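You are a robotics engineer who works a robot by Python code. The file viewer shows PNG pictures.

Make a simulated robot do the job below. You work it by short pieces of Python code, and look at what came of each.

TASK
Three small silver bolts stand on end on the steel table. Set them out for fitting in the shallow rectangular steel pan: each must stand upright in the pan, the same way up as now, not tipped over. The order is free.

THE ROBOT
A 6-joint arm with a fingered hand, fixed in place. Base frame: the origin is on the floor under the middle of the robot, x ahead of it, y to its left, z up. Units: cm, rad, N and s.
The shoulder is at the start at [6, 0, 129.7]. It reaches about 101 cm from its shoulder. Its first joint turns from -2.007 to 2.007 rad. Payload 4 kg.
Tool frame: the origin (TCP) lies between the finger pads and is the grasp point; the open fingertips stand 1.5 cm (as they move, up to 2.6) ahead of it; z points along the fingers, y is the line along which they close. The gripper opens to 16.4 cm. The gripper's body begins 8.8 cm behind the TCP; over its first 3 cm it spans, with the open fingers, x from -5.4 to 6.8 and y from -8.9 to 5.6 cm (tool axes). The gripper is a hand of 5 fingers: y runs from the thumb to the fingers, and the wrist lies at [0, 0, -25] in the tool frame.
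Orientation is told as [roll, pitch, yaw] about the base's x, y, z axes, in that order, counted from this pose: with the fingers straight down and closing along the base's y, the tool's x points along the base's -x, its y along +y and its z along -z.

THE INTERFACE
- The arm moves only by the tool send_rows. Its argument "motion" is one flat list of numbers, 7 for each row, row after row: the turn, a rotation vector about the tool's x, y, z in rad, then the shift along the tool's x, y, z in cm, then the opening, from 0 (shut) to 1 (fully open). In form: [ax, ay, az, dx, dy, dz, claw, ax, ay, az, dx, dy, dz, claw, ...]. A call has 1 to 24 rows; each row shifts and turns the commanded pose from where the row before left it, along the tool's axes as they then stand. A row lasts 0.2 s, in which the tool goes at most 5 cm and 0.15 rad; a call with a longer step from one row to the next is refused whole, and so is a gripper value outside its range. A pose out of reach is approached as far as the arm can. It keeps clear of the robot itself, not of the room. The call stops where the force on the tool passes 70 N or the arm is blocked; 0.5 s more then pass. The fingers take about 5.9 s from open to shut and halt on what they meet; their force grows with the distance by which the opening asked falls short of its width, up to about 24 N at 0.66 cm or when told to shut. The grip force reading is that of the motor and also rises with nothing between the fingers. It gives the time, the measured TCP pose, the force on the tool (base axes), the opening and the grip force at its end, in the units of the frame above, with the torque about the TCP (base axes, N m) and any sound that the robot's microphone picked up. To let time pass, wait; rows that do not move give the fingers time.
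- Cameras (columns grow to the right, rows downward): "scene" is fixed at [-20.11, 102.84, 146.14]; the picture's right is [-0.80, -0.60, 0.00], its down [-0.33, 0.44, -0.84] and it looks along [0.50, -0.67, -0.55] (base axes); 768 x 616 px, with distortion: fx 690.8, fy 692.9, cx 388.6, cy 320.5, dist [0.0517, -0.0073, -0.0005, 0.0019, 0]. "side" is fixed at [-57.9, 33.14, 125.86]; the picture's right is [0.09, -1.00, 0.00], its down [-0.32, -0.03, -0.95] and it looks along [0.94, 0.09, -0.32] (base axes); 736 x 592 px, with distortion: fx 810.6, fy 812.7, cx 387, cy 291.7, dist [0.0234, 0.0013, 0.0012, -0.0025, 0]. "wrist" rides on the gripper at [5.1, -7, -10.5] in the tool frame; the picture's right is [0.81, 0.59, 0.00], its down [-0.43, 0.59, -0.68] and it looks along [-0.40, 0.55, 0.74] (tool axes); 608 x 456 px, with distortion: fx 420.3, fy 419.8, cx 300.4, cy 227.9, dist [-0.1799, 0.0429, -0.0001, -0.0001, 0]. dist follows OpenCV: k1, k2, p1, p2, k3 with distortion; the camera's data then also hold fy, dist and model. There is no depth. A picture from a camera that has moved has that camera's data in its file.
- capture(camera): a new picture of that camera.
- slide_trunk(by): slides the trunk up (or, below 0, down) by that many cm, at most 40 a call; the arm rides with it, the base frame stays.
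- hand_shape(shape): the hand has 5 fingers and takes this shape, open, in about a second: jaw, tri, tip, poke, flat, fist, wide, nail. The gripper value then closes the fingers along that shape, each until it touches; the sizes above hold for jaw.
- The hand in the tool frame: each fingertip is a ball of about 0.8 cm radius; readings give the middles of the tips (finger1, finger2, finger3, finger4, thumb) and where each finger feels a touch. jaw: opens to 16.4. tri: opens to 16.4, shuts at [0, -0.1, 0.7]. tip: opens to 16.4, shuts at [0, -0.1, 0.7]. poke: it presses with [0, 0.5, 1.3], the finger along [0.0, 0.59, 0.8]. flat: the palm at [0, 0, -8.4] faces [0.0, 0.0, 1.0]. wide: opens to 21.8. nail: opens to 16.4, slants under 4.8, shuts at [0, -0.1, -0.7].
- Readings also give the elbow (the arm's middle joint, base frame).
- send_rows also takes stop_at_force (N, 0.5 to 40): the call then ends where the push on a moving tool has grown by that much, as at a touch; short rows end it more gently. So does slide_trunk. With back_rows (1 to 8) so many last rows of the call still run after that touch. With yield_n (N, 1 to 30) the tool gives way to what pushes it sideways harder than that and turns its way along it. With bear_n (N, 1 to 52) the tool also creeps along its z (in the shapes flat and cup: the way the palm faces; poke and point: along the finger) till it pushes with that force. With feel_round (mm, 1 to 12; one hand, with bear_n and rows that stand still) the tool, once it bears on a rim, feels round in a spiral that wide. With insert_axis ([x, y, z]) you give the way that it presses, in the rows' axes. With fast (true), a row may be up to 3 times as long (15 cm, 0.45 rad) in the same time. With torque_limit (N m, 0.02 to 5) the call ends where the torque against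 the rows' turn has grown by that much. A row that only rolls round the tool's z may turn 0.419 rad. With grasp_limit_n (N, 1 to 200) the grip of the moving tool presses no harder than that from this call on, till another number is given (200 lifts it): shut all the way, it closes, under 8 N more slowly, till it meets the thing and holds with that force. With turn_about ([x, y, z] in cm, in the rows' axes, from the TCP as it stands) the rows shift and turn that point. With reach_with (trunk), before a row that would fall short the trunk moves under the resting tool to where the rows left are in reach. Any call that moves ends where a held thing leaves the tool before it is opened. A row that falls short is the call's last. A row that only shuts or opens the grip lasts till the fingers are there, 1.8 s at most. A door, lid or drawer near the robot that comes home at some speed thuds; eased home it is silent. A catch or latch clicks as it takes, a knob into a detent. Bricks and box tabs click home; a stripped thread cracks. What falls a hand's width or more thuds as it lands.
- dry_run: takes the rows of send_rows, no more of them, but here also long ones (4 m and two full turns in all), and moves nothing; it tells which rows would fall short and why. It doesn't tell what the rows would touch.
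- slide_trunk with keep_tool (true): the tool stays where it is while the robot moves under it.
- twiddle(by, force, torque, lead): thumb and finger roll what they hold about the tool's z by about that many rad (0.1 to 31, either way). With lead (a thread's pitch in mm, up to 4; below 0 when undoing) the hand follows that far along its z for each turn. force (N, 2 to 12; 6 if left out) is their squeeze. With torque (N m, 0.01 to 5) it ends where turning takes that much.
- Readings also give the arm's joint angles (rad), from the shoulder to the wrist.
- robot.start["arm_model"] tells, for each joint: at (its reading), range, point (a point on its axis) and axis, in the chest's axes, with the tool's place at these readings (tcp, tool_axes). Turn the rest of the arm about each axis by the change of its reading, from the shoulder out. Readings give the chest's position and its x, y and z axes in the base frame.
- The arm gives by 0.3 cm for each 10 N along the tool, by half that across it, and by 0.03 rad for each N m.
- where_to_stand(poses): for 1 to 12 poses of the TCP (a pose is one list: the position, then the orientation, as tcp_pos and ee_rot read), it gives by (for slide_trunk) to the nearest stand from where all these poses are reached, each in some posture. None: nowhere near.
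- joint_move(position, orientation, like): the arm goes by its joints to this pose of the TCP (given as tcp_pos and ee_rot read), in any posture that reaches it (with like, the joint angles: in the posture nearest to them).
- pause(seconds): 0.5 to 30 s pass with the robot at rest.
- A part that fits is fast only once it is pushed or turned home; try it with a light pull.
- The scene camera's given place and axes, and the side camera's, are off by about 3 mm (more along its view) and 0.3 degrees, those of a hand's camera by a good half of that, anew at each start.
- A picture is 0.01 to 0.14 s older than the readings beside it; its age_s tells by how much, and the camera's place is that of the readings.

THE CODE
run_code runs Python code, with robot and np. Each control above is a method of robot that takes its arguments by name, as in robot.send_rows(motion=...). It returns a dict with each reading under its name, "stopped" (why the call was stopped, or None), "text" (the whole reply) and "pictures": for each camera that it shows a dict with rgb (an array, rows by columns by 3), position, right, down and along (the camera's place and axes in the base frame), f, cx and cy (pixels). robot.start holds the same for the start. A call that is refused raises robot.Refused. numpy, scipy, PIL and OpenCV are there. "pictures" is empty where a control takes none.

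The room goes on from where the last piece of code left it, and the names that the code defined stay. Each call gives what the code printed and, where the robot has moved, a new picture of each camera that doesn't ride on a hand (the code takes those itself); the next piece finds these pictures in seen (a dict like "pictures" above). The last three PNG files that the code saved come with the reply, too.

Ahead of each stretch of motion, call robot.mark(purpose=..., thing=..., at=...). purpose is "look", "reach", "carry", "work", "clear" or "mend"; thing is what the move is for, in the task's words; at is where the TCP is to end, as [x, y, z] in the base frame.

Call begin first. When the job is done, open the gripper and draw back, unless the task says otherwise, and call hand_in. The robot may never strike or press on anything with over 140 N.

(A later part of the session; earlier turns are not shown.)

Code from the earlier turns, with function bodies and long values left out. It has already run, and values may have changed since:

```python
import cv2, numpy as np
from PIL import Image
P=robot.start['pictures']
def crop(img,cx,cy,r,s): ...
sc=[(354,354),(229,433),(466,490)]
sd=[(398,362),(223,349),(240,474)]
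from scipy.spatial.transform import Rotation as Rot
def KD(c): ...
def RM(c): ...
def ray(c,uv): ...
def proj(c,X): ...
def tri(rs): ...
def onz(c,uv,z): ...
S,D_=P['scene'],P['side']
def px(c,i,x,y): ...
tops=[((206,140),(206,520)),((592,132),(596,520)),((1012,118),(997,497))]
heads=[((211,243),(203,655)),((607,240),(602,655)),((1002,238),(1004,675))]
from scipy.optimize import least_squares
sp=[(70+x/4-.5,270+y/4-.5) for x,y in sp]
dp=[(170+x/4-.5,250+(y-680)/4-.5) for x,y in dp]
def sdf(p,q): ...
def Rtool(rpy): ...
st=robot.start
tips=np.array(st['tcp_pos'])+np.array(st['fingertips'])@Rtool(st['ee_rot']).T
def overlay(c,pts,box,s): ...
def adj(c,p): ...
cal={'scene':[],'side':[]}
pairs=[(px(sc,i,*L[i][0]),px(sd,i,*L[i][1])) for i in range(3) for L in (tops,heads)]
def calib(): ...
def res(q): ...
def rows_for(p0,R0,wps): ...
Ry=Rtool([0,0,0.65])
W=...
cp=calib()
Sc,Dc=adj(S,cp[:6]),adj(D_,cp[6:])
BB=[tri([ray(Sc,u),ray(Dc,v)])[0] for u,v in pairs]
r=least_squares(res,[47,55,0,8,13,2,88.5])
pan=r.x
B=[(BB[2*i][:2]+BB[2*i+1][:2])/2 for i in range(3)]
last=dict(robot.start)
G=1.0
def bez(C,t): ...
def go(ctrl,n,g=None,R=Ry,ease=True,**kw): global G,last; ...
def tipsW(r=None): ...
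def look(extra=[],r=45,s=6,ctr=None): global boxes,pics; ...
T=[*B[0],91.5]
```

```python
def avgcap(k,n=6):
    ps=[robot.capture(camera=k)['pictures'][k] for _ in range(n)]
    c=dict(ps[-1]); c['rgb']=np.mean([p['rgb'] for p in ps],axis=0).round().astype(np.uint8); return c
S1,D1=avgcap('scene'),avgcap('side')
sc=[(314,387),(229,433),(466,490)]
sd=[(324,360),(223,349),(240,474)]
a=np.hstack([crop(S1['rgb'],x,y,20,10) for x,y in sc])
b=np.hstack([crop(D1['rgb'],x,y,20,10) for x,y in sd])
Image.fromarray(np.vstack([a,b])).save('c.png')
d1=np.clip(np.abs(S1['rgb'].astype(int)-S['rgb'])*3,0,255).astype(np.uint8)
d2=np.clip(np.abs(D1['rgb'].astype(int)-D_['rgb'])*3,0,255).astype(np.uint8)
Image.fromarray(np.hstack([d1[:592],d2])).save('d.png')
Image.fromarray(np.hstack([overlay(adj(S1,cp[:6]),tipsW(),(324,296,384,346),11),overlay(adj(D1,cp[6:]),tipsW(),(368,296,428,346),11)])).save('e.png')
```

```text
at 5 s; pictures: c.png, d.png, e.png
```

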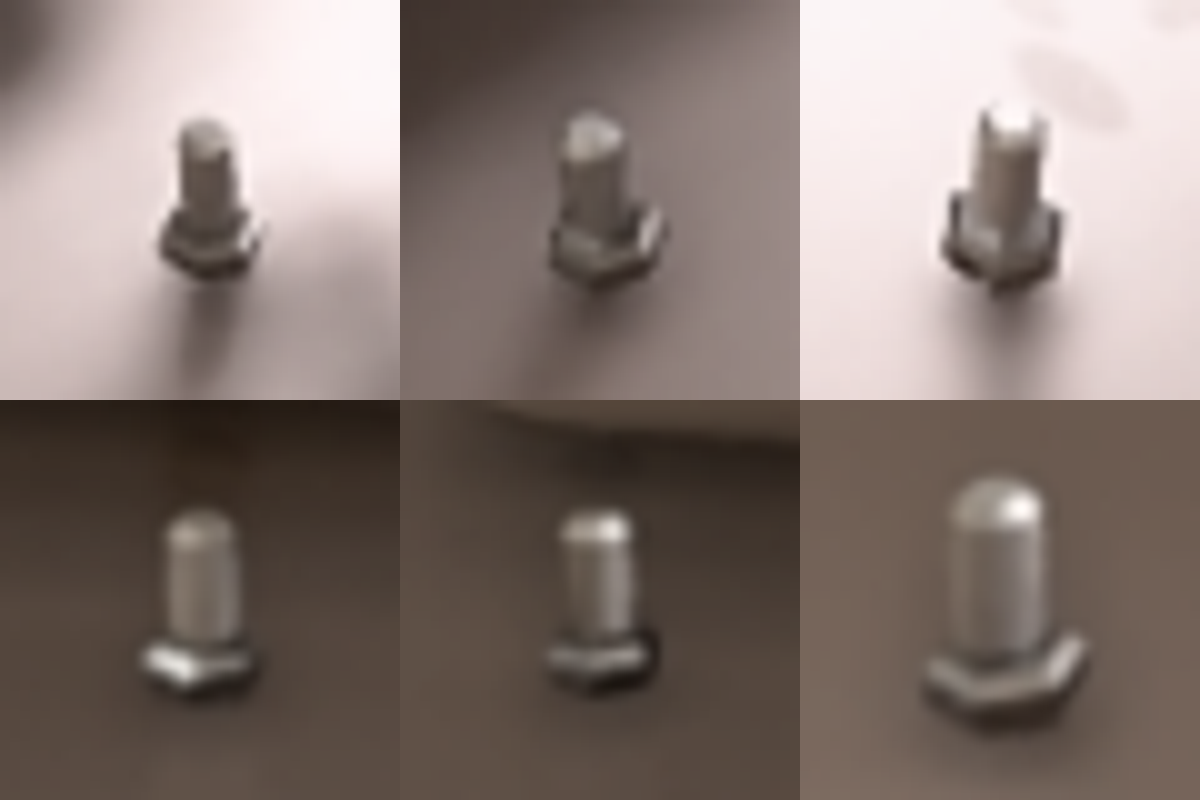

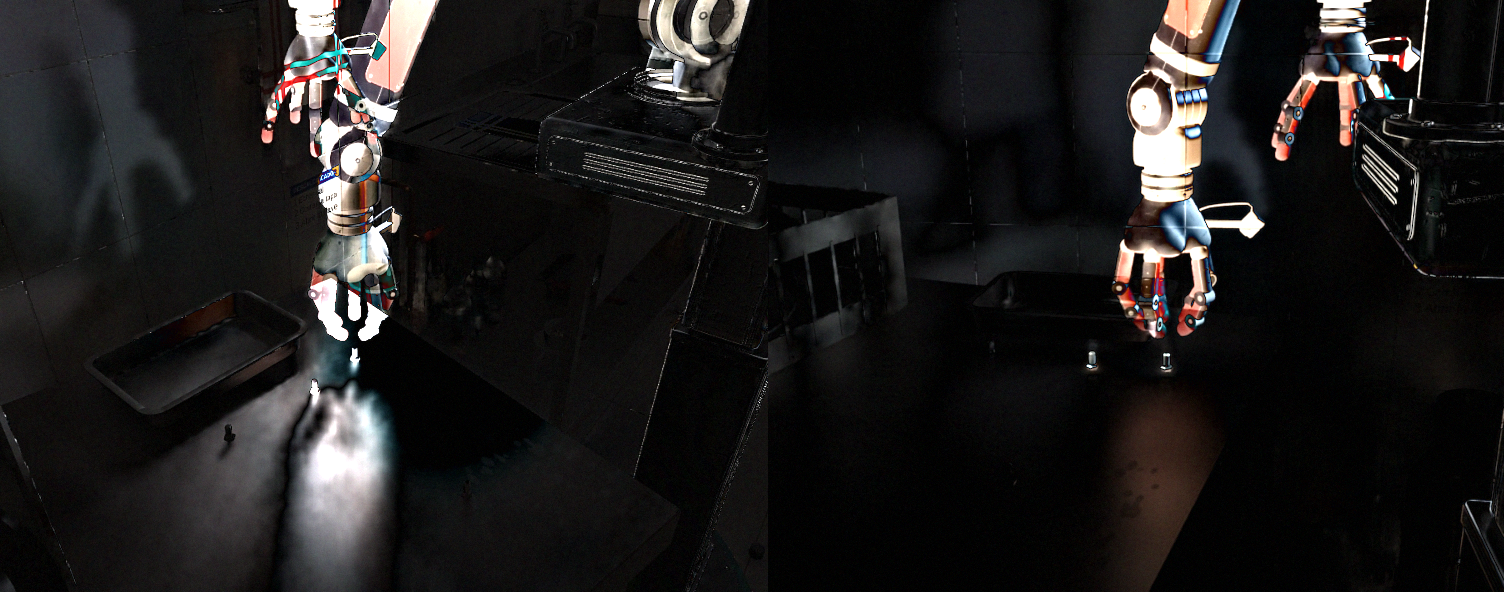

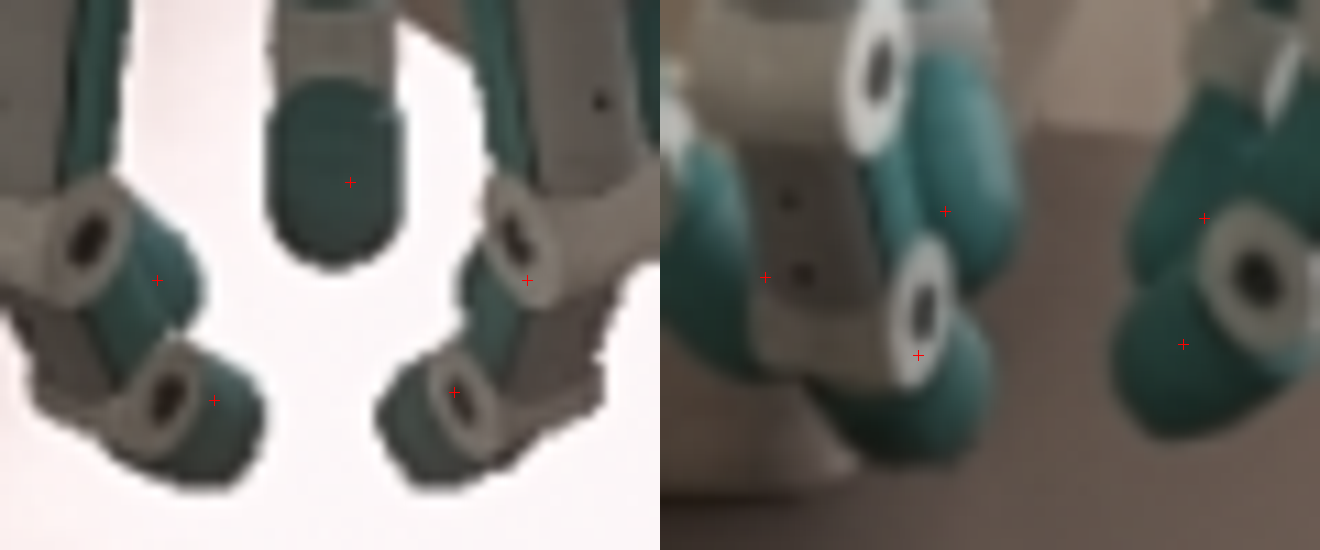

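```python
W1=pics['wrist']; pose1=dict(last)
tops[0]=((206,137),(201,525)); heads[0]=((211,237),(202,660))
# observations: (camera key, camera data, kind, what, uv, sigma, pose index)
obs=[]
for k,c in (('scene',S),('side',D_)):
    for X,uv,s in cal[k]: obs.append((k,c,'tip',X,uv,1.0,0))
def addtips(k,c,uvs,T,pi,sig,p):
    pr=proj(adj(c,p),T)
    for uv in uvs:
        i=np.argmin(np.linalg.norm(pr-uv,axis=1)); obs.append((k,c,'tip',T[i],uv,sig,pi))
T1=tipsW(pose1)
addtips('scene',S,[(324+x/11-.5,296+y/11-.5) for x,y in [(335,201),(198,420),(443,420),(138,290),(524,290)]],T1,1,.8,cp[:6])
addtips('side',D_,[(368+(x-660)/11-.5,296+y/11-.5) for x,y in [(1185,365),(920,388),(950,230),(1203,240)]],T1,1,.8,cp[6:])
addtips('wrist',W1,[(x/2-.5,y/2-.5) for x,y in [(603,508),(753,434),(458,431),(709,280),(497,283)]],T1,1,2,np.zeros(6))
obs.append(('wrist',P['wrist'],'tip',tips[2],(300.5,344),2,0))
for i in range(3):
    for j,L in enumerate((tops,heads)):
        obs.append(('scene',S,'bolt',(i,j),px(sc,i,*L[i][0]),.5,None)); obs.append(('side',D_,'bolt',(i,j),px(sd,i,*L[i][1]),.5,None))
obs.append(('wrist',W1,'bolt',(1,0),(537/2-.5,779/2-.5),1,1)); obs.append(('wrist',W1,'bolt',(1,1),(538/2-.5,738/2-.5),1,1))
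CI={'scene':0,'side':6,'wrist':12}
def bundle(npose):
    global cp,wp,B,ZT,ZH,PE
    sg=np.r_[np.tile([.005,.005,.005,.3,.3,.5],2),[.003,.003,.003,.18,.18,.3]]
    def f(p):
        r=list(p[:18]/sg); pe=p[26:].reshape(-1,3); r+=list(pe.ravel()/.07)
        for k,c,kind,wh,uv,s,pi in obs:
            a=adj(c,p[CI[k]:CI[k]+6])
            if k=='wrist': a['position']=a['position']+pe[pi]
            X=wh+pe[pi] if kind=='tip' else [p[18+2*wh[0]],p[19+2*wh[0]],p[24+wh[1]]]
            r+=list((proj(a,X)[0]-uv)/s)
        return r
    r=least_squares(f,np.r_[np.zeros(18),33,49,35,62,6,52,87,85,np.zeros(3*npose)])
    p=r.x;cp=p[:12];wp=p[12:18];B=p[18:24].reshape(3,2);ZT,ZH=p[24:26];PE=p[26:].reshape(-1,3)
    np.set_printoptions(suppress=True,precision=3)
    print(np.round(r.fun,1));print(wp,B,ZT,ZH,PE)
bundle(2)
```

```text
[ 0.8 -1.   0.1  0.5  0.3  1.4  0.3 -0.5  0.2  0.1  0.3  0.4  0.9  0.2
  0.  -0.4 -2.2  0.6 -0.3  0.1  1.   0.3  0.1 -0.7 -0.5  0.5 -0.5  0.9
 -0.7 -0.1  0.2 -0.  -0.2  0.1  0.4  0.3  0.4  0.6  0.6  0.1  0.7 -0.4
  0.7 -0.4  0.3 -1.3  1.1  0.7 -0.5  0.7 -0.5 -0.3 -0.6 -1.7 -1.  -0.2
 -0.1 -0.5  0.1 -1.4 -1.1 -1.   1.  -1.5 -0.6  0.3  0.8  0.7 -0.6  0.5
 -0.4 -0.6 -0.2  0.1  0.1  0.3  0.2  0.7 -0.2 -0.2 -0.1  0.1  0.4 -0.
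  0.5 -0.  -0.2  1.  -0.2  0.4 -0.2 -0.5  0.6 -0.1 -0.3  1.   0.3  0.7]
[ 0.003  0.001  0.    -0.068 -0.393  0.17 ] [[32.379 48.756]
 [34.88  62.036]
 [ 6.089 52.209]] 87.09018620759718 85.26740909086807 [[-0.02   0.006  0.07 ]
 [ 0.02   0.009 -0.052]]
at 5 s; pictures: none, as the robot has not moved
```

```python
_go=go
def go(ctrl,n,g=None,R=None,**kw):
    return _go(ctrl,n,g=g,R=Rtool(last['ee_rot']) if R is None else R,**kw)
def look(extra=[],r=30,s=10,ctr=None,wbox=(150,70,450,330),ws=4):
    global pics,boxes
    pics={k:avgcap(k,3) for k in ('scene','side','wrist')}
    pts=list(tipsW())+list(extra); ims=[]; boxes={}
    if ctr is None: ctr=np.array(last['tcp_pos'])-[0,0,1.5]
    for k,p in (('scene',cp[:6]),('side',cp[6:])):
        c=adj(pics[k],p); u,v=[int(x) for x in np.round(proj(c,ctr)[0])]; boxes[k]=(u-r,v-r,u+r,v+r)
        ims.append(overlay(c,pts,boxes[k],s))
    Image.fromarray(np.hstack(ims)).save('c.png')
    Image.fromarray(overlay(adj(pics['wrist'],wp),pts,wbox,ws)).save('w.png'); print(boxes)
def bp(i): return [[*B[i],ZT],[*B[i],ZH]]
def mark(p,t,T): robot.mark(purpose=p,thing=t,at=[round(float(x),2) for x in T])
T=[*B[0],89.8]
mark('reach','first silver bolt',[*B[0],87.0])
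go([[*B[0],92],T],8,g=0.19)
look(bp(0))
```

```text
clock: 7.4
tcp_pos: [32.14, 48.75, 89.65]
ee_rot: [-0.001, 0.002, 0.642]
wrist_force: [0.1, -0.8, 0.5]
moment: [0.04, 0.0, 0.0]
opening: 3.09
finger_force: 0.1
shape: jaw
fingertips: [[2.18, -0.7, 0.7], [1.25, 1.88, 0.61], [-1.48, 1.89, 0.62], [-2.25, -0.71, 0.75], [-0.01, -2.46, 0.65]]
joint angles: [-1.077, 0.942, 0.0, 1.655, -0.002, 0.545, -1.136]
elbow: [20.36, 26.95, 147.5]
joints allow a turn about the tool's z of: [4.014, -1.745]
trunk travel left (down, up): [-82.5, 16.5]
chest position: [0.03, 0.39, 129.76]
chest axes: [[1.0, 0.0, -0.0008], [0.0, 1.0, -0.0029], [0.0008, 0.0029, 1.0]]
{'scene': (285, 344, 345, 404), 'side': (293, 315, 353, 375)}
at 7 s; pictures: scene, side, c.png, w.png
```

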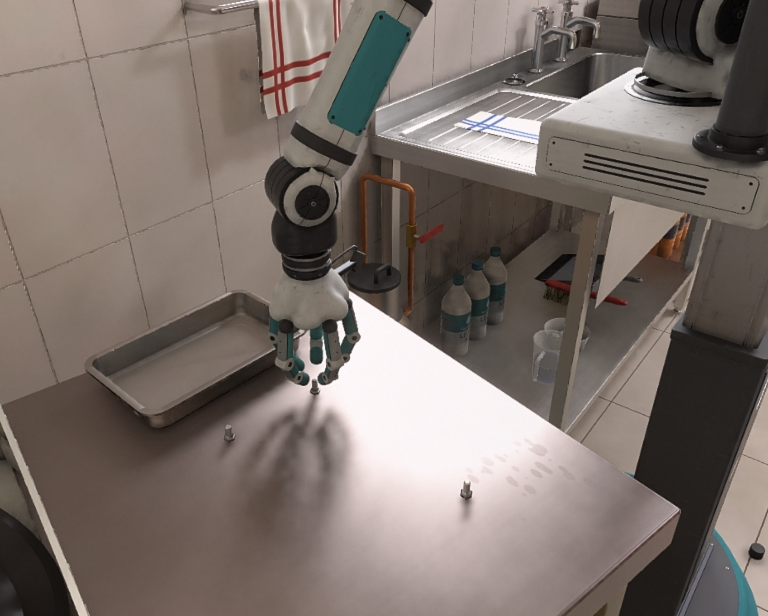

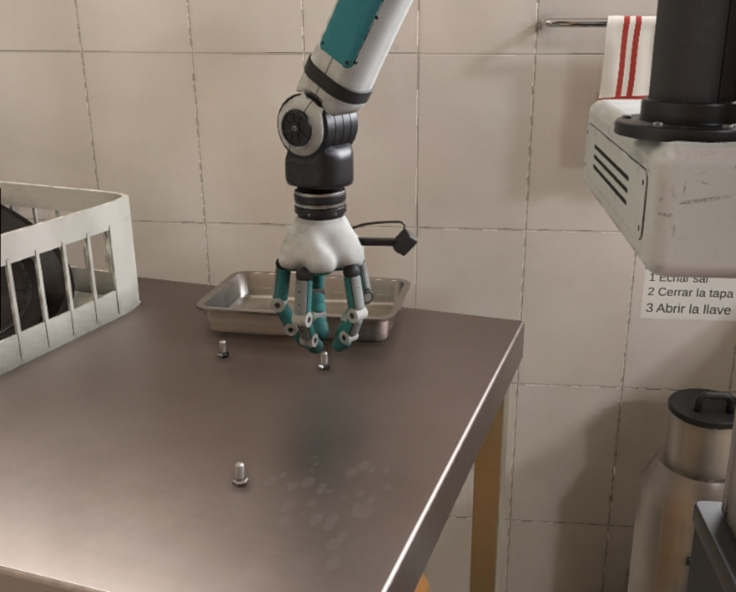

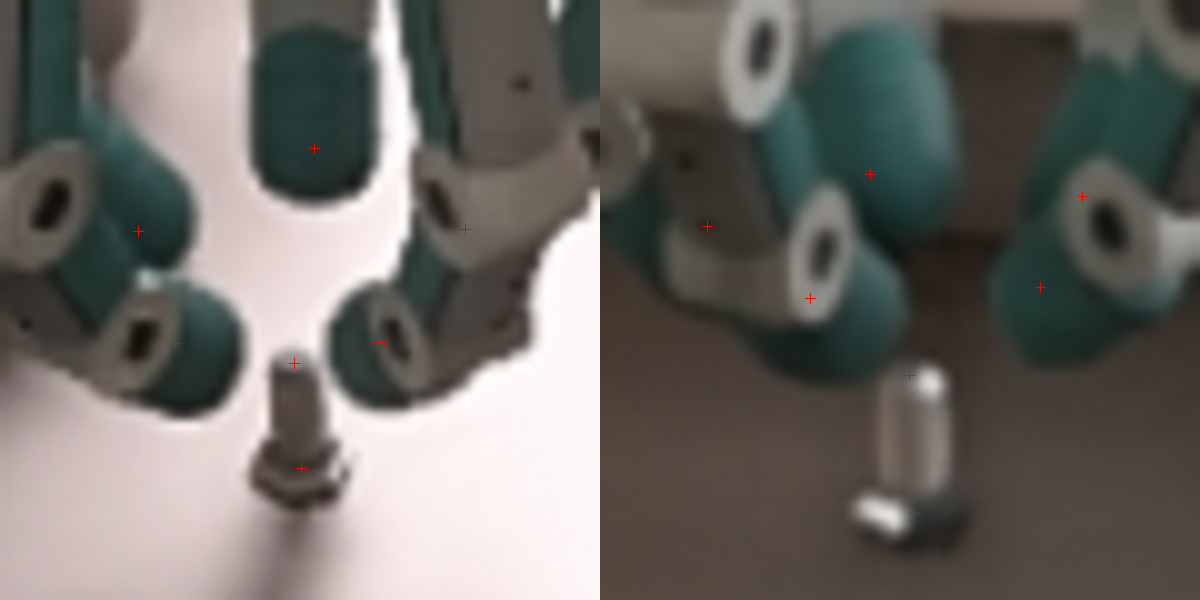

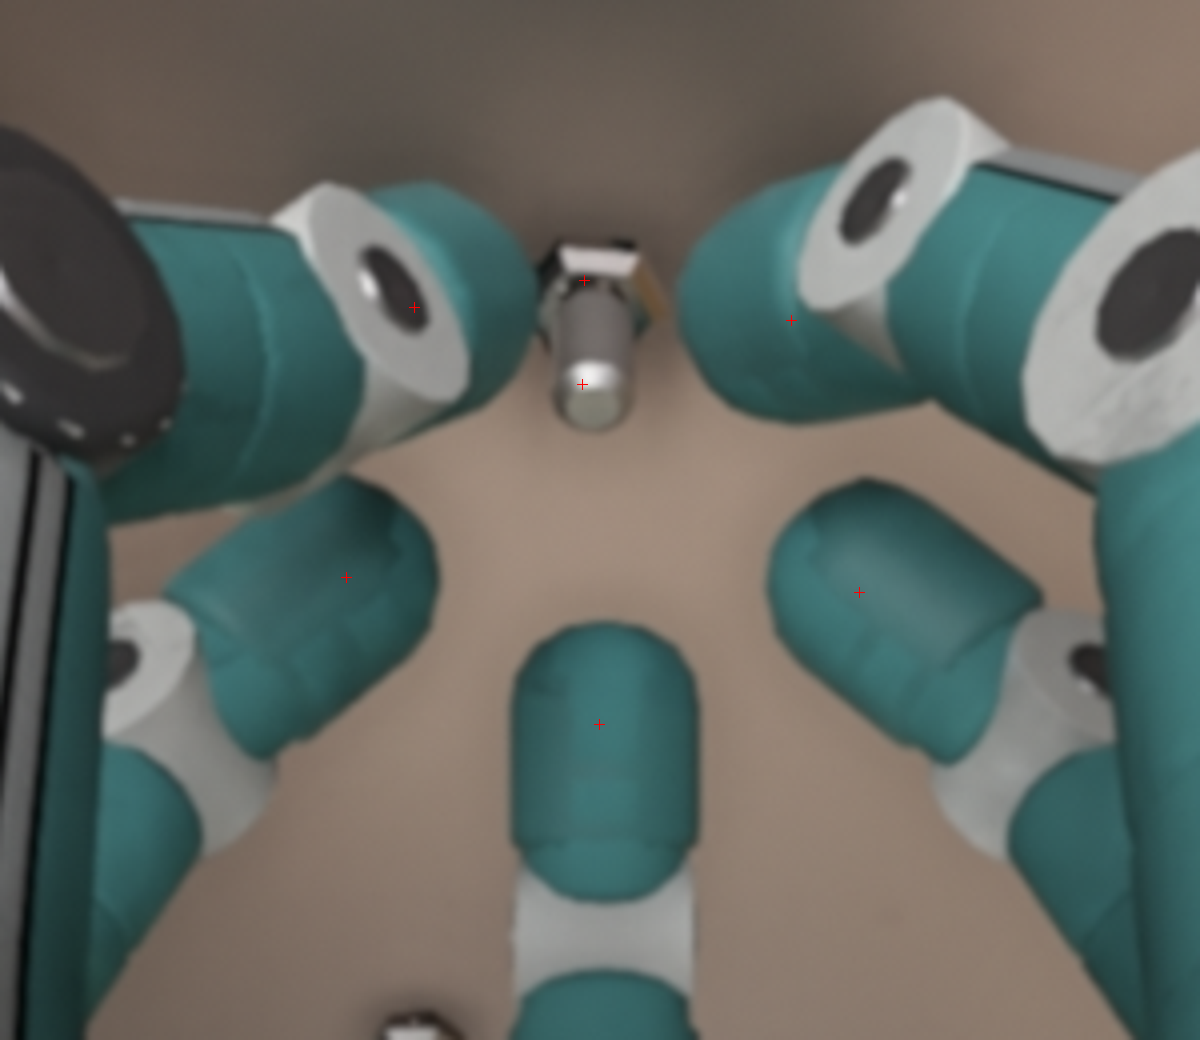

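```python
W2=pics['wrist']; pose2=dict(last); T2=tipsW()
def wpx(x,y,wbox=(150,70),ws=4): return (wbox[0]+x/ws-.5,wbox[1]+y/ws-.5)
def cpx(k,x,y,s=10): return (boxes[k][0]+(x%600)/s-.5,boxes[k][1]+y/s-.5)
addtips('wrist',W2,[wpx(*p) for p in [(605,716),(868,580),(338,578),(797,302),(418,302)]],T2,2,2,wp)
addtips('scene',S,[cpx('scene',*p) for p in [(314,143),(180,352),(392,346),(135,215)]],T2,2,.8,cp[:6])
addtips('side',D_,[cpx('side',*p) for p in [(1062,296),(835,312),(888,172)]],T2,2,.8,cp[6:])
obs.append(('wrist',W2,'bolt',(0,0),wpx(593,400),1,2)); obs.append(('wrist',W2,'bolt',(0,1),wpx(597,302),1.5,2))
bundle(3)
print('bolt in reading coords',B[0]-PE[2,:2],ZT-PE[2,2],'tips mean',T2.mean(0))
```

```text
[ 0.8 -1.1 -0.   0.5  0.3  1.3  0.4 -0.5 -0.1 -0.1  0.1  0.2  1.2  0.1
 -0.  -0.5 -2.1  0.8 -0.3  0.3  1.  -0.1  1.  -0.4  0.4 -1.1 -0.5 -0.6
  0.5 -0.5  0.9 -0.7 -0.1  0.1 -0.  -0.2  0.1  0.5  0.2  0.7  0.7  0.8
  0.1  0.7 -0.4  0.7 -0.4  0.3 -1.4  1.   0.6 -0.6  0.7 -0.3 -0.2 -0.3
 -1.6 -0.8 -0.2  0.1 -0.5  0.3 -1.8 -0.8 -1.5  1.  -2.  -0.3 -0.4  0.9
 -0.  -0.5  0.3 -0.3 -0.6 -0.3  0.1  0.2  0.3  0.2  0.6 -0.3 -0.2  0.1
  0.4  0.2 -0.1  0.7  0.  -0.2  1.1 -0.1  0.5 -0.2 -0.4  0.6 -0.2 -0.1
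  1.2  0.5  1.  -0.6  0.6 -0.8  1.1  1.1 -0.5 -0.4  1.6 -0.4 -0.   0.6
  0.3 -0.  -1.4 -0.8 -0.9  1.   1.8 -0.7 -0.5 -1.1 -1.  -0.3  0.9  0.2
  0.5 -0.4 -0.8]
[ 0.004  0.    -0.    -0.085 -0.372  0.227] [[32.316 48.85 ]
 [34.841 62.123]
 [ 6.044 52.318]] 87.14761998475353 85.3361335807794 [[-0.023  0.019  0.072]
 [-0.006  0.07  -0.025]
 [ 0.03  -0.08  -0.034]]
bolt in reading coords [32.286 48.931] 87.18157329248623 tips mean [32.201 48.77  88.984]
at 7 s; pictures: none, as the robot has not moved
```

```python
T=[32.29,48.9,87.1]
go([[32.29,48.9,88.6],T],6,g=0.14,stop_at_force=5)
look(bp(0),ctr=[*B[0],86.5])
```

```text
clock: 9.1
tcp_pos: [32.49, 48.83, 87.17]
ee_rot: [-0.001, 0.002, 0.642]
wrist_force: [0.6, 0.5, -0.3]
moment: [-0.01, 0.01, 0.0]
opening: 2.31
finger_force: 0.0
shape: jaw
fingertips: [[1.78, -0.65, 0.65], [1.05, 1.45, 0.63], [-1.12, 1.56, 0.59], [-1.77, -0.57, 0.65], [-0.07, -1.83, 0.75]]
joint angles: [-1.073, 1.0, 0.0, 1.621, -0.002, 0.52, -1.141]
elbow: [21.22, 27.95, 145.22]
joints allow a turn about the tool's z of: [4.014, -1.745]
trunk travel left (down, up): [-82.5, 16.5]
chest position: [0.1, 0.42, 129.67]
chest axes: [[1.0, 0.0, -0.0008], [0.0, 1.0, -0.003], [0.0008, 0.003, 1.0]]
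{'scene': (284, 354, 344, 414), 'side': (294, 327, 354, 387)}
at 9 s; pictures: scene, side, c.png, w.png
```

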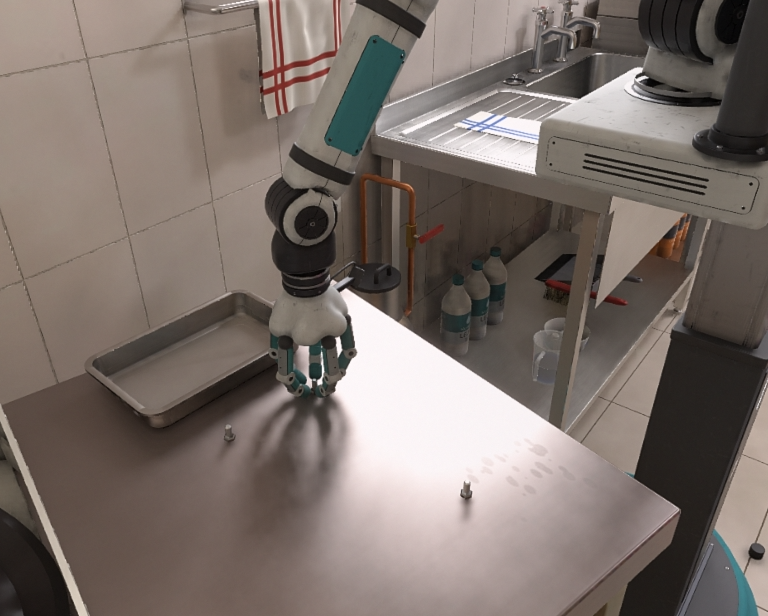

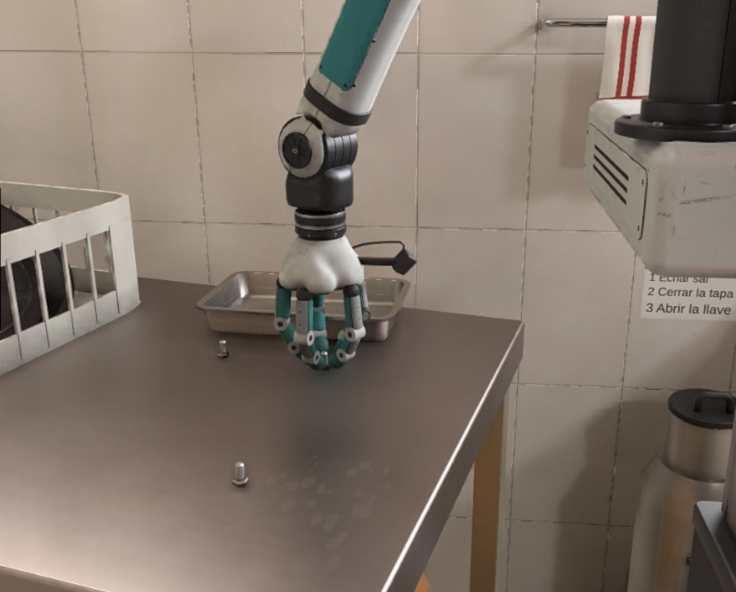

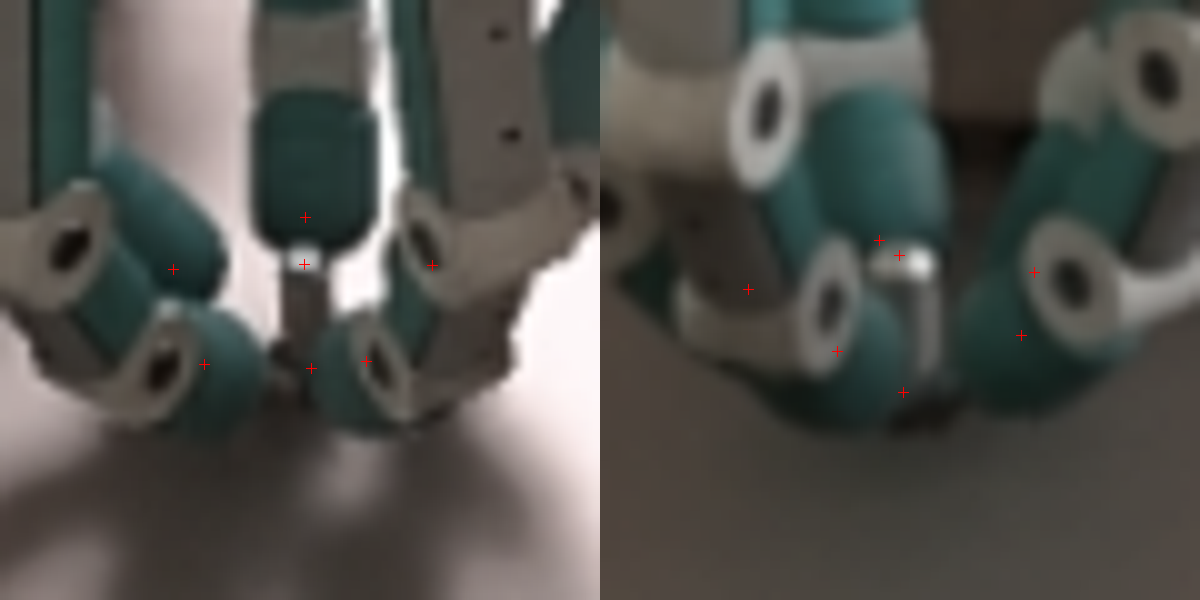

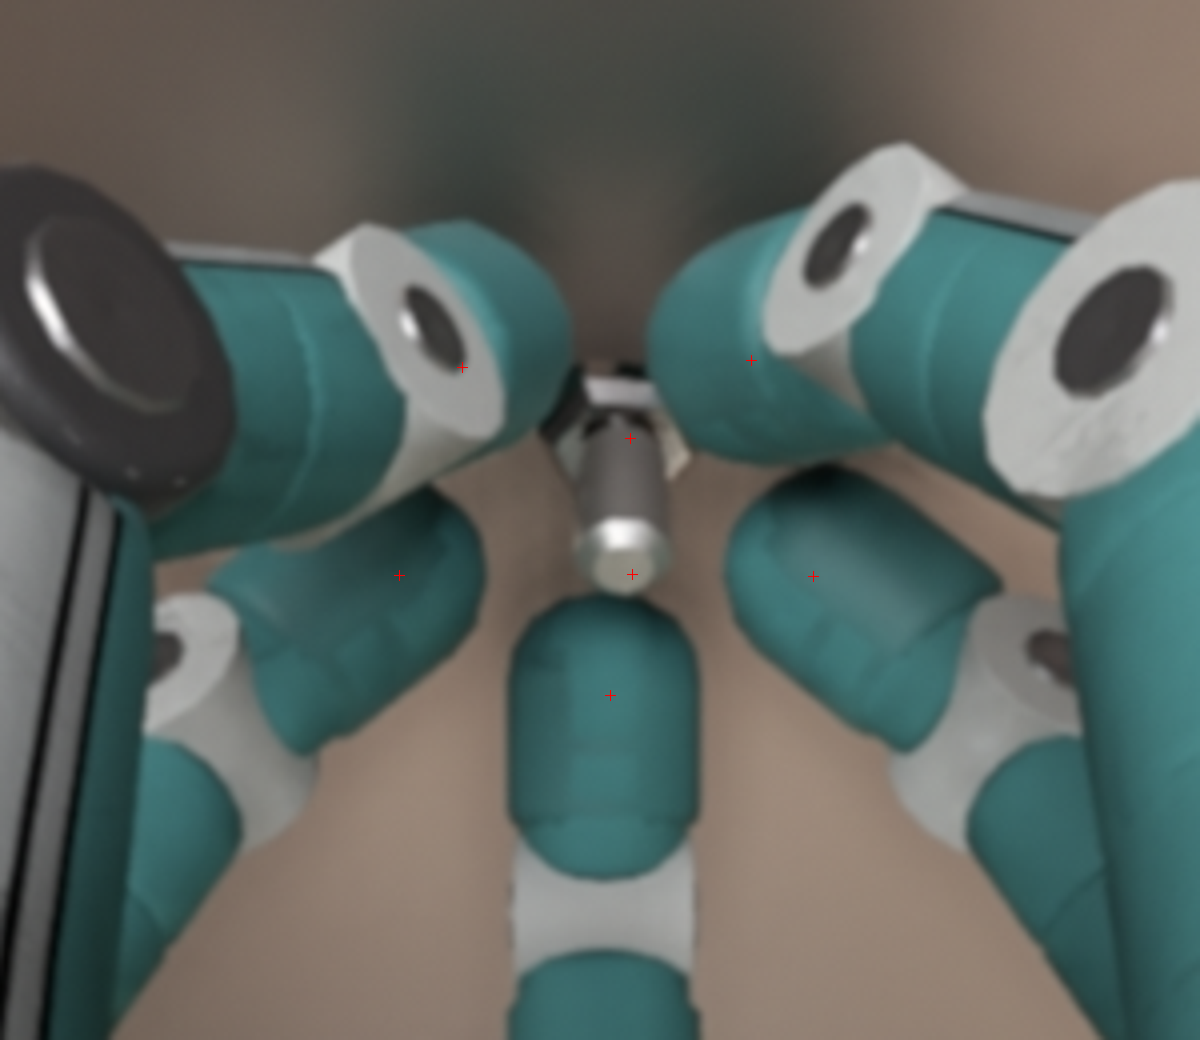

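```python
def rel(ds,gs,**kw):
    global last,G
    R=Rtool(last['ee_rot']); m=[]
    for d,g in zip(ds,gs): m+=[0,0,0,*[float(x) for x in R.T@np.array(d,float)],float(g)]
    last=robot.send_rows(motion=m,**kw); G=gs[-1]; print(last['text']); return last
Z=[0,0,0]
rel([[-0.12,0,-0.12],Z,Z,Z],[0.14,0,0,0],grasp_limit_n=6)
look(bp(0),ctr=[*B[0],86.5])
```

```text
clock: 11.1
tcp_pos: [32.21, 48.95, 86.99]
ee_rot: [-0.001, 0.002, 0.642]
wrist_force: [-0.5, 1.1, 0.5]
mean force: [-0.08, -0.05, 0.67]
moment: [0.02, -0.03, -0.05]
opening: 0.13
finger_force: 4.1
shape: jaw
fingertips: [[0.92, -0.25, 0.66], [0.56, 0.83, 0.7], [-0.6, 0.73, 0.63], [-0.84, -0.31, 0.67], [0.02, -0.89, 0.71]]
touch: [[0.5, -0.09, 0.79], [0.27, 0.46, 0.8], [-0.33, 0.44, 0.74], [-0.47, -0.13, 0.87], [0.02, -0.33, 0.68]]
joint angles: [-1.077, 1.002, 0.0, 1.623, 0.0, 0.515, -1.136]
elbow: [21.2, 27.73, 145.45]
joints allow a turn about the tool's z of: [4.014, -1.745]
trunk travel left (down, up): [-82.5, 16.5]
chest position: [0.09, 0.41, 129.67]
chest axes: [[1.0, 0.0, -0.0008], [0.0, 1.0, -0.003], [0.0008, 0.003, 1.0]]
{'scene': (284, 354, 344, 414), 'side': (294, 327, 354, 387)}
at 11 s; pictures: scene, side, c.png, w.png
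```

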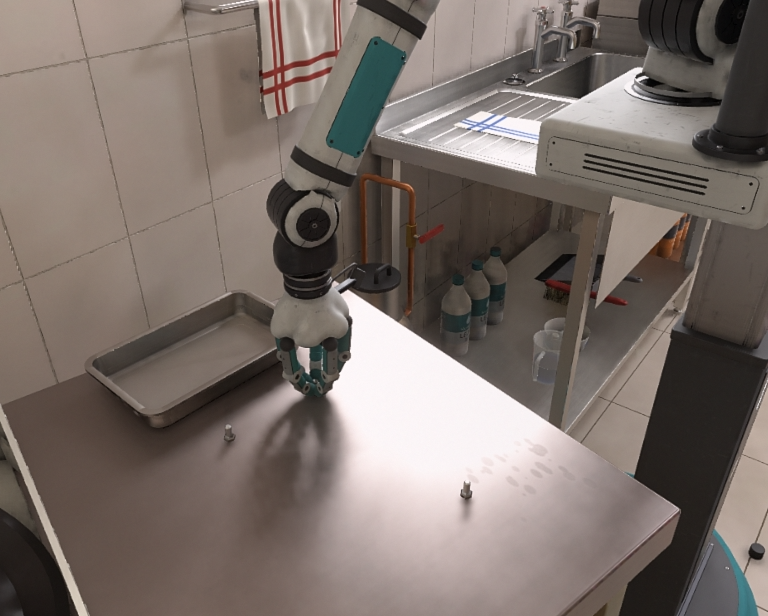

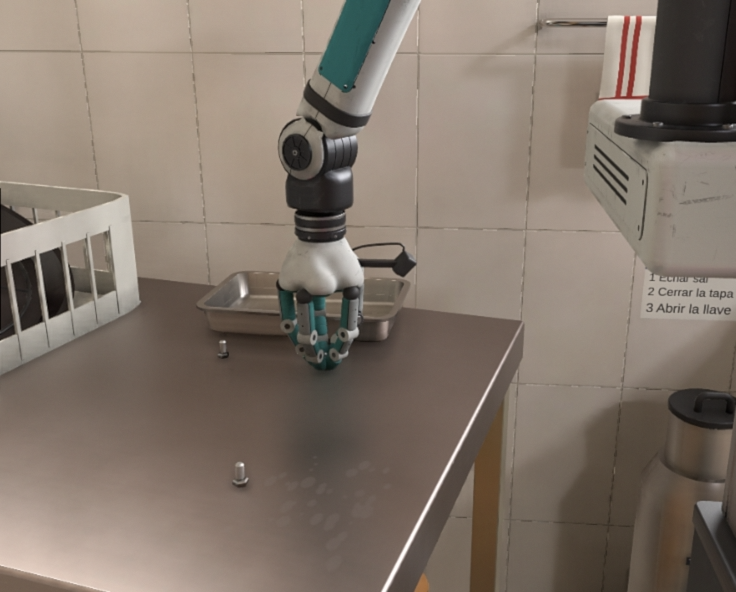

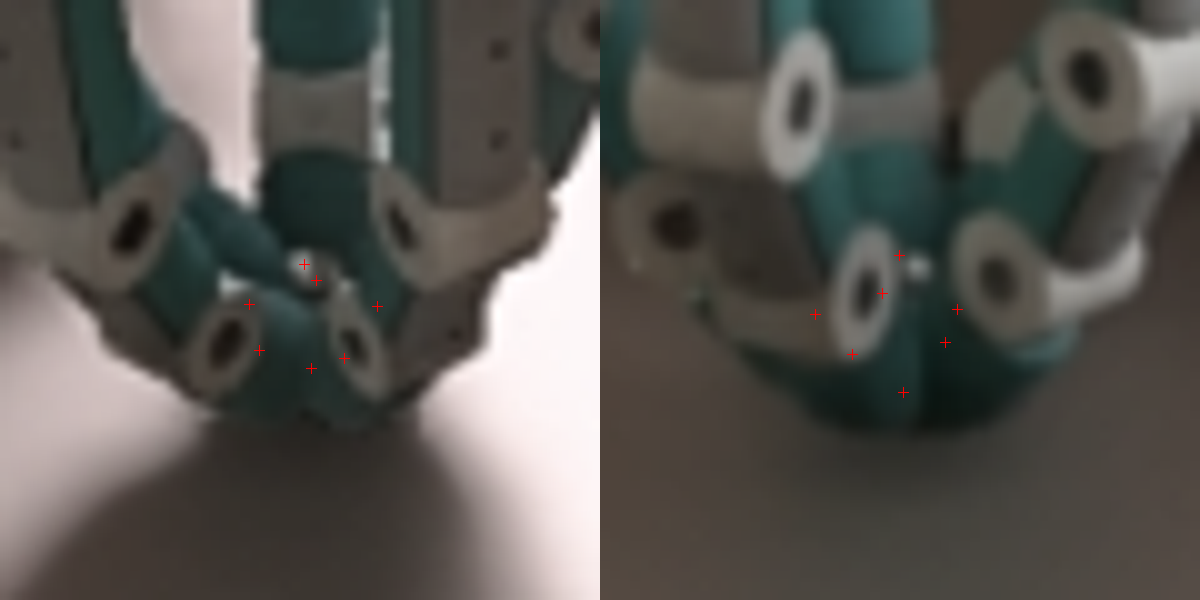

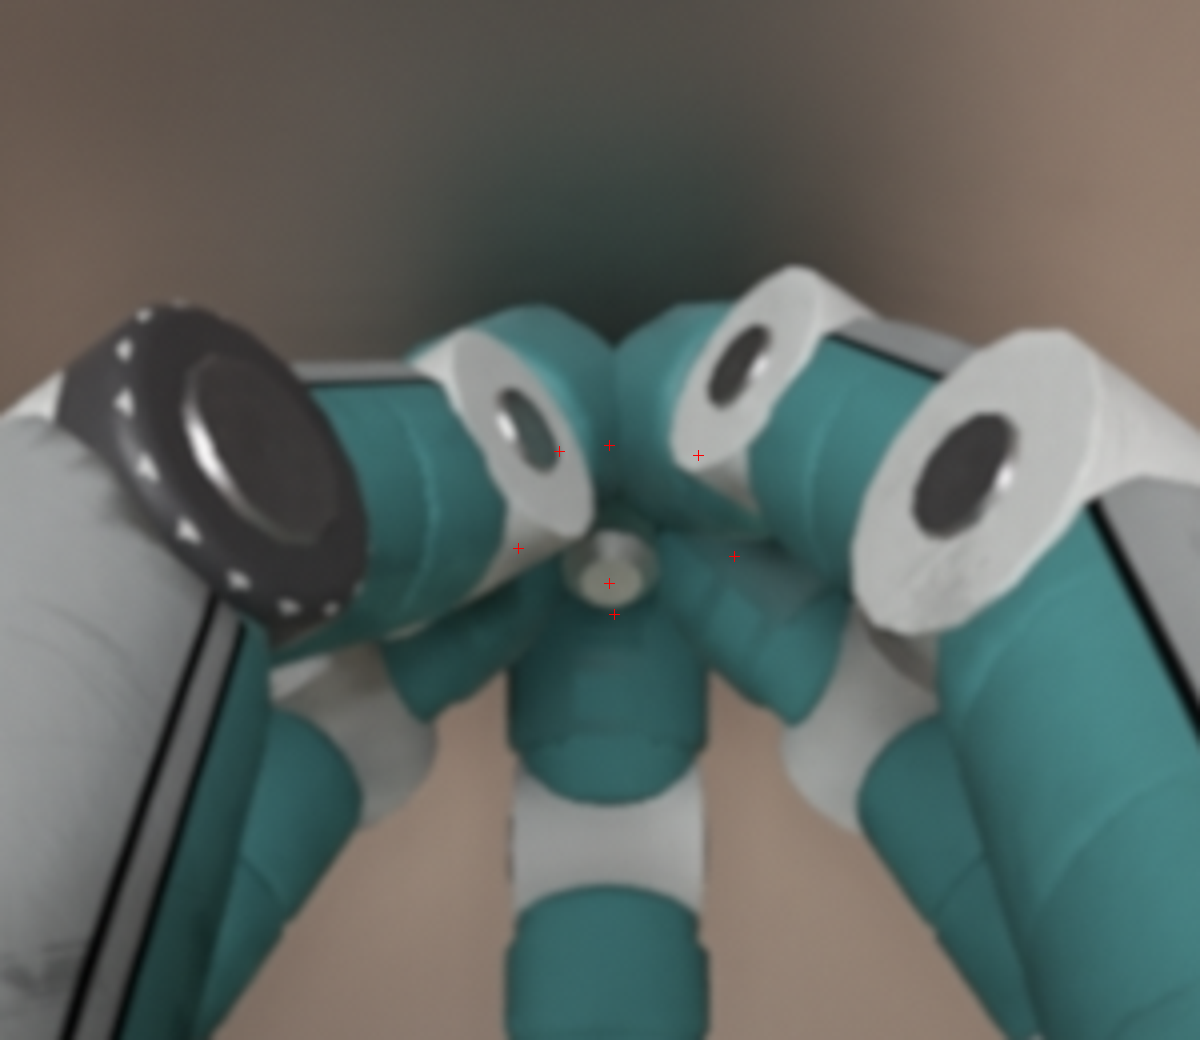

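```python
Sc,Dc=adj(S,cp[:6]),adj(D_,cp[6:])
pan=least_squares(res,pan).x; print(pan)
ax=np.array([-np.sin(pan[2]),np.cos(pan[2])]); ay=np.array([np.cos(pan[2]),np.sin(pan[2])])
PL=[pan[:2]-0.6*ay+s*ax for s in (-5.4,-0.4,4.6)]; print(PL)
p=np.array(last['tcp_pos']); zg=[p[2]]
print(robot.dry_run(motion=rows_for(p,Rtool(last['ee_rot']),[([*PL[2],z],Rtool(last['ee_rot']),0) for z in (96,92,87)]))['text'])
mark('carry','first silver bolt',[*PL[0],87.2])
go([[p[0],p[1],97],[*PL[0],97],[*PL[0],88.5]],18,g=0)
look()
```

```text
[49.144 53.868 -0.087  8.881 13.699  2.538 88.873]
[array([48.079, 48.54 ]), array([48.512, 53.521]), array([48.945, 58.502])]
every row is in reach
fingertips at the last pose, as now bent (base frame): [[48.3, 57.8, 86.4], [48.0, 58.8, 86.4], [48.9, 59.5, 86.4], [49.8, 58.8, 86.4], [49.5, 57.8, 86.4]]
clock: 15.0
tcp_pos: [48.03, 48.49, 88.42]
ee_rot: [-0.003, 0.001, 0.653]
wrist_force: [0.3, 1.1, 0.3]
moment: [0.0, -0.02, 0.0]
opening: 0.13
finger_force: 3.9
shape: jaw
fingertips: [[1.07, -0.18, 0.73], [0.56, 0.83, 0.7], [-0.6, 0.73, 0.63], [-0.84, -0.31, 0.67], [0.02, -0.89, 0.71]]
touch: [[0.51, -0.15, 0.8], [0.36, 0.33, 0.81], [-0.3, 0.37, 0.76], [-0.4, -0.1, 0.82], [0.04, -0.36, 0.77]]
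joint angles: [-0.853, 1.143, 0.0, 1.255, 0.0, 0.744, -1.368]
elbow: [28.16, 25.33, 141.22]
joints allow a turn about the tool's z of: [4.363, -1.571]
trunk travel left (down, up): [-82.5, 16.5]
chest position: [0.16, 0.39, 129.79]
chest axes: [[1.0, 0.0, -0.0014], [0.0, 1.0, -0.0029], [0.0014, 0.0029, 1.0]]
{'scene': (206, 310, 266, 370), 'side': (314, 280, 374, 340)}
at 15 s; pictures: scene, side, c.png, w.png
```

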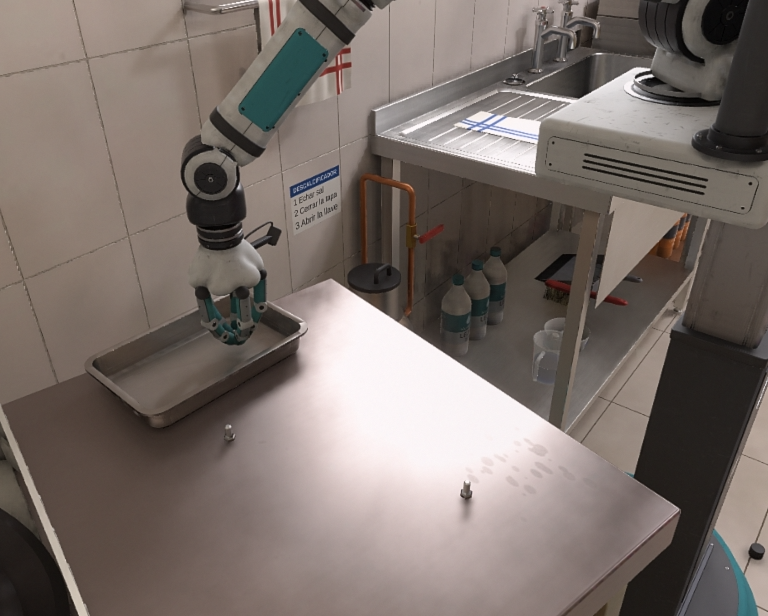

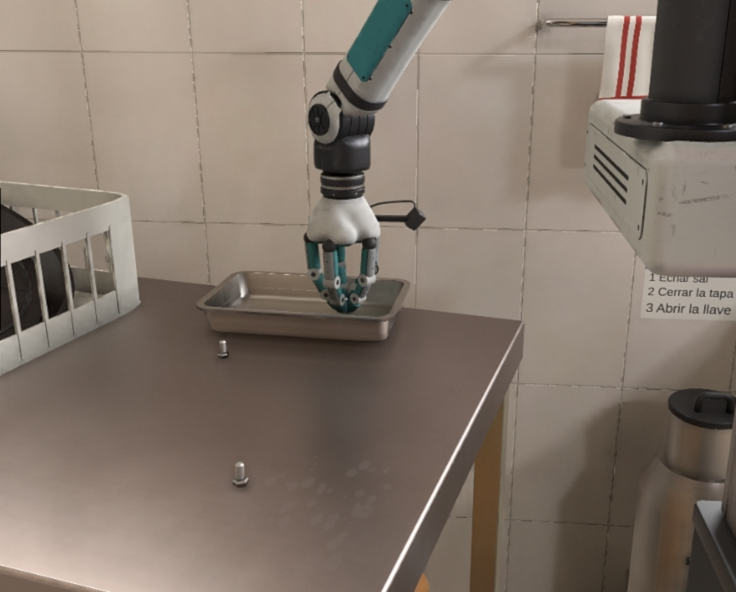

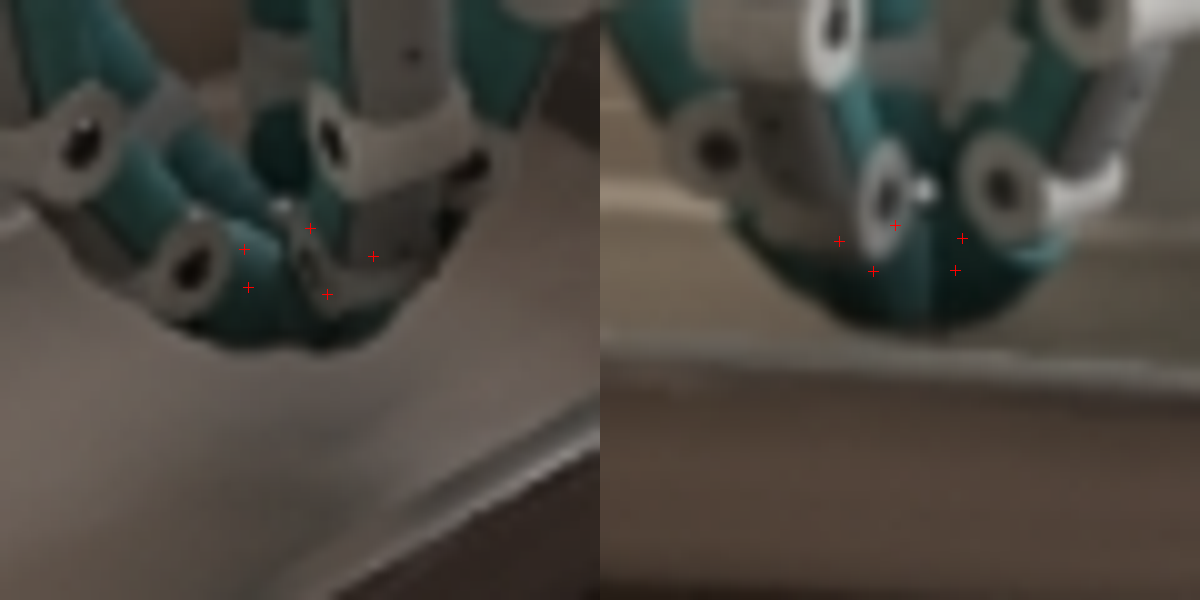

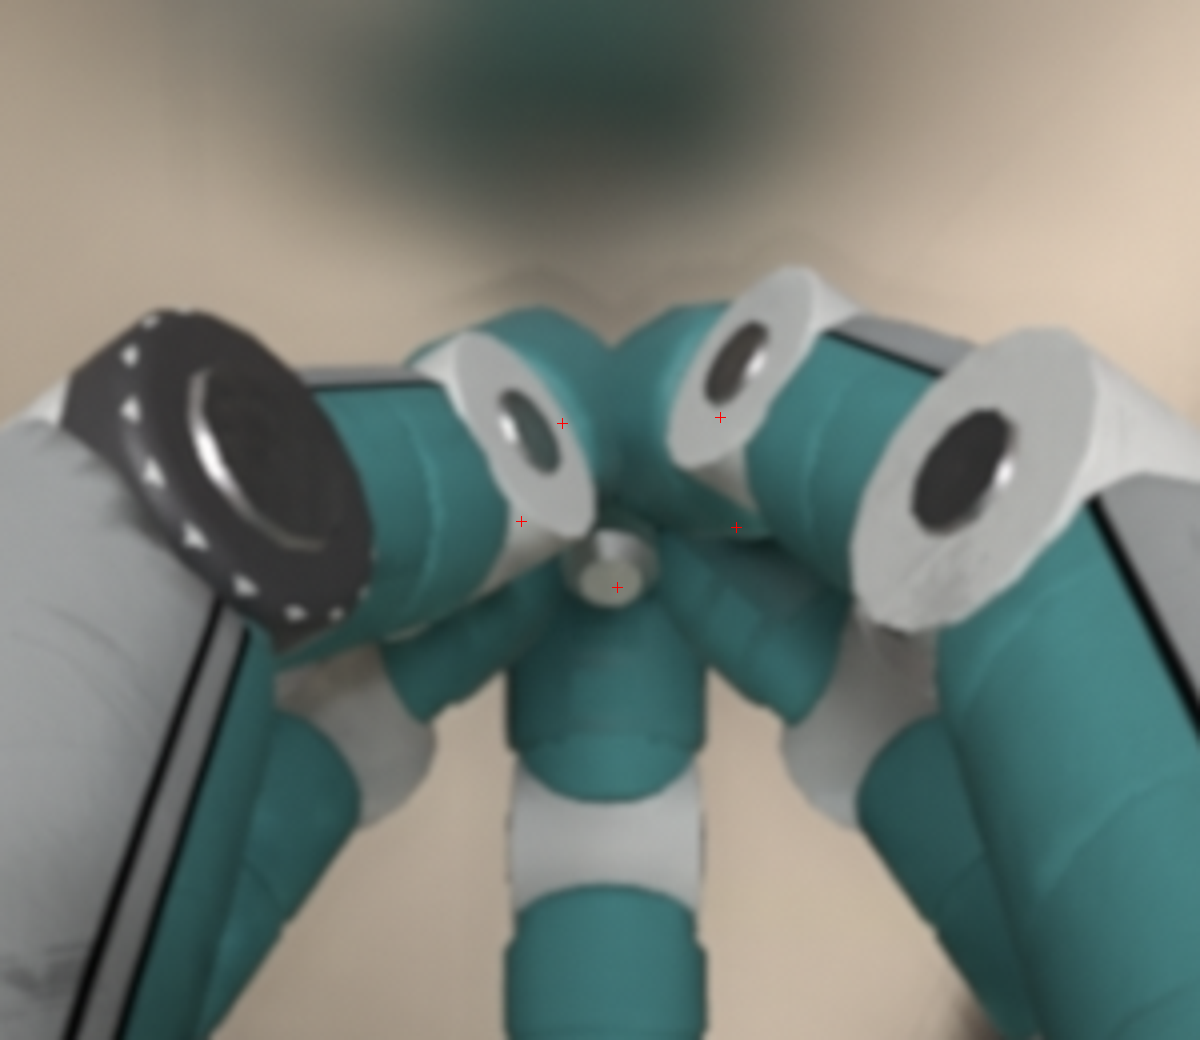

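```python
ds=[[0,0,-.25]]*2+[[0,0,-.12]]*10
rel(ds,[0]*len(ds),stop_at_force=2)
look()
```

```text
clock: 17.2
tcp_pos: [48.1, 48.62, 87.46]
ee_rot: [-0.003, 0.001, 0.653]
wrist_force: [0.3, 0.6, 1.2]
moment: [0.03, 0.0, 0.0]
opening: 0.16
finger_force: 4.9
shape: jaw
fingertips: [[0.89, -0.19, 0.78], [0.56, 0.83, 0.7], [-0.6, 0.73, 0.63], [-0.84, -0.31, 0.67], [0.0, -0.92, 0.66]]
touch: [[0.42, -0.22, 0.68], [0.26, 0.34, 0.9], [-0.29, 0.41, 0.8], [-0.38, -0.08, 0.73], [0.19, -0.52, 0.7]]
joint angles: [-0.855, 1.168, 0.0, 1.237, 0.0, 0.735, -1.368]
elbow: [28.32, 25.27, 139.84]
joints allow a turn about the tool's z of: [4.363, -1.571]
trunk travel left (down, up): [-82.5, 16.5]
chest position: [0.15, 0.38, 129.79]
chest axes: [[1.0, 0.0, -0.0014], [0.0, 1.0, -0.0028], [0.0014, 0.0028, 1.0]]
stopped in row 8: the force on the tool changed by as much as was asked; the commanded pose now lies on the row's line, as far along as the tool got
{'scene': (206, 316, 266, 376), 'side': (313, 286, 373, 346)}
at 17 s; pictures: scene, side, c.png, w.png
```

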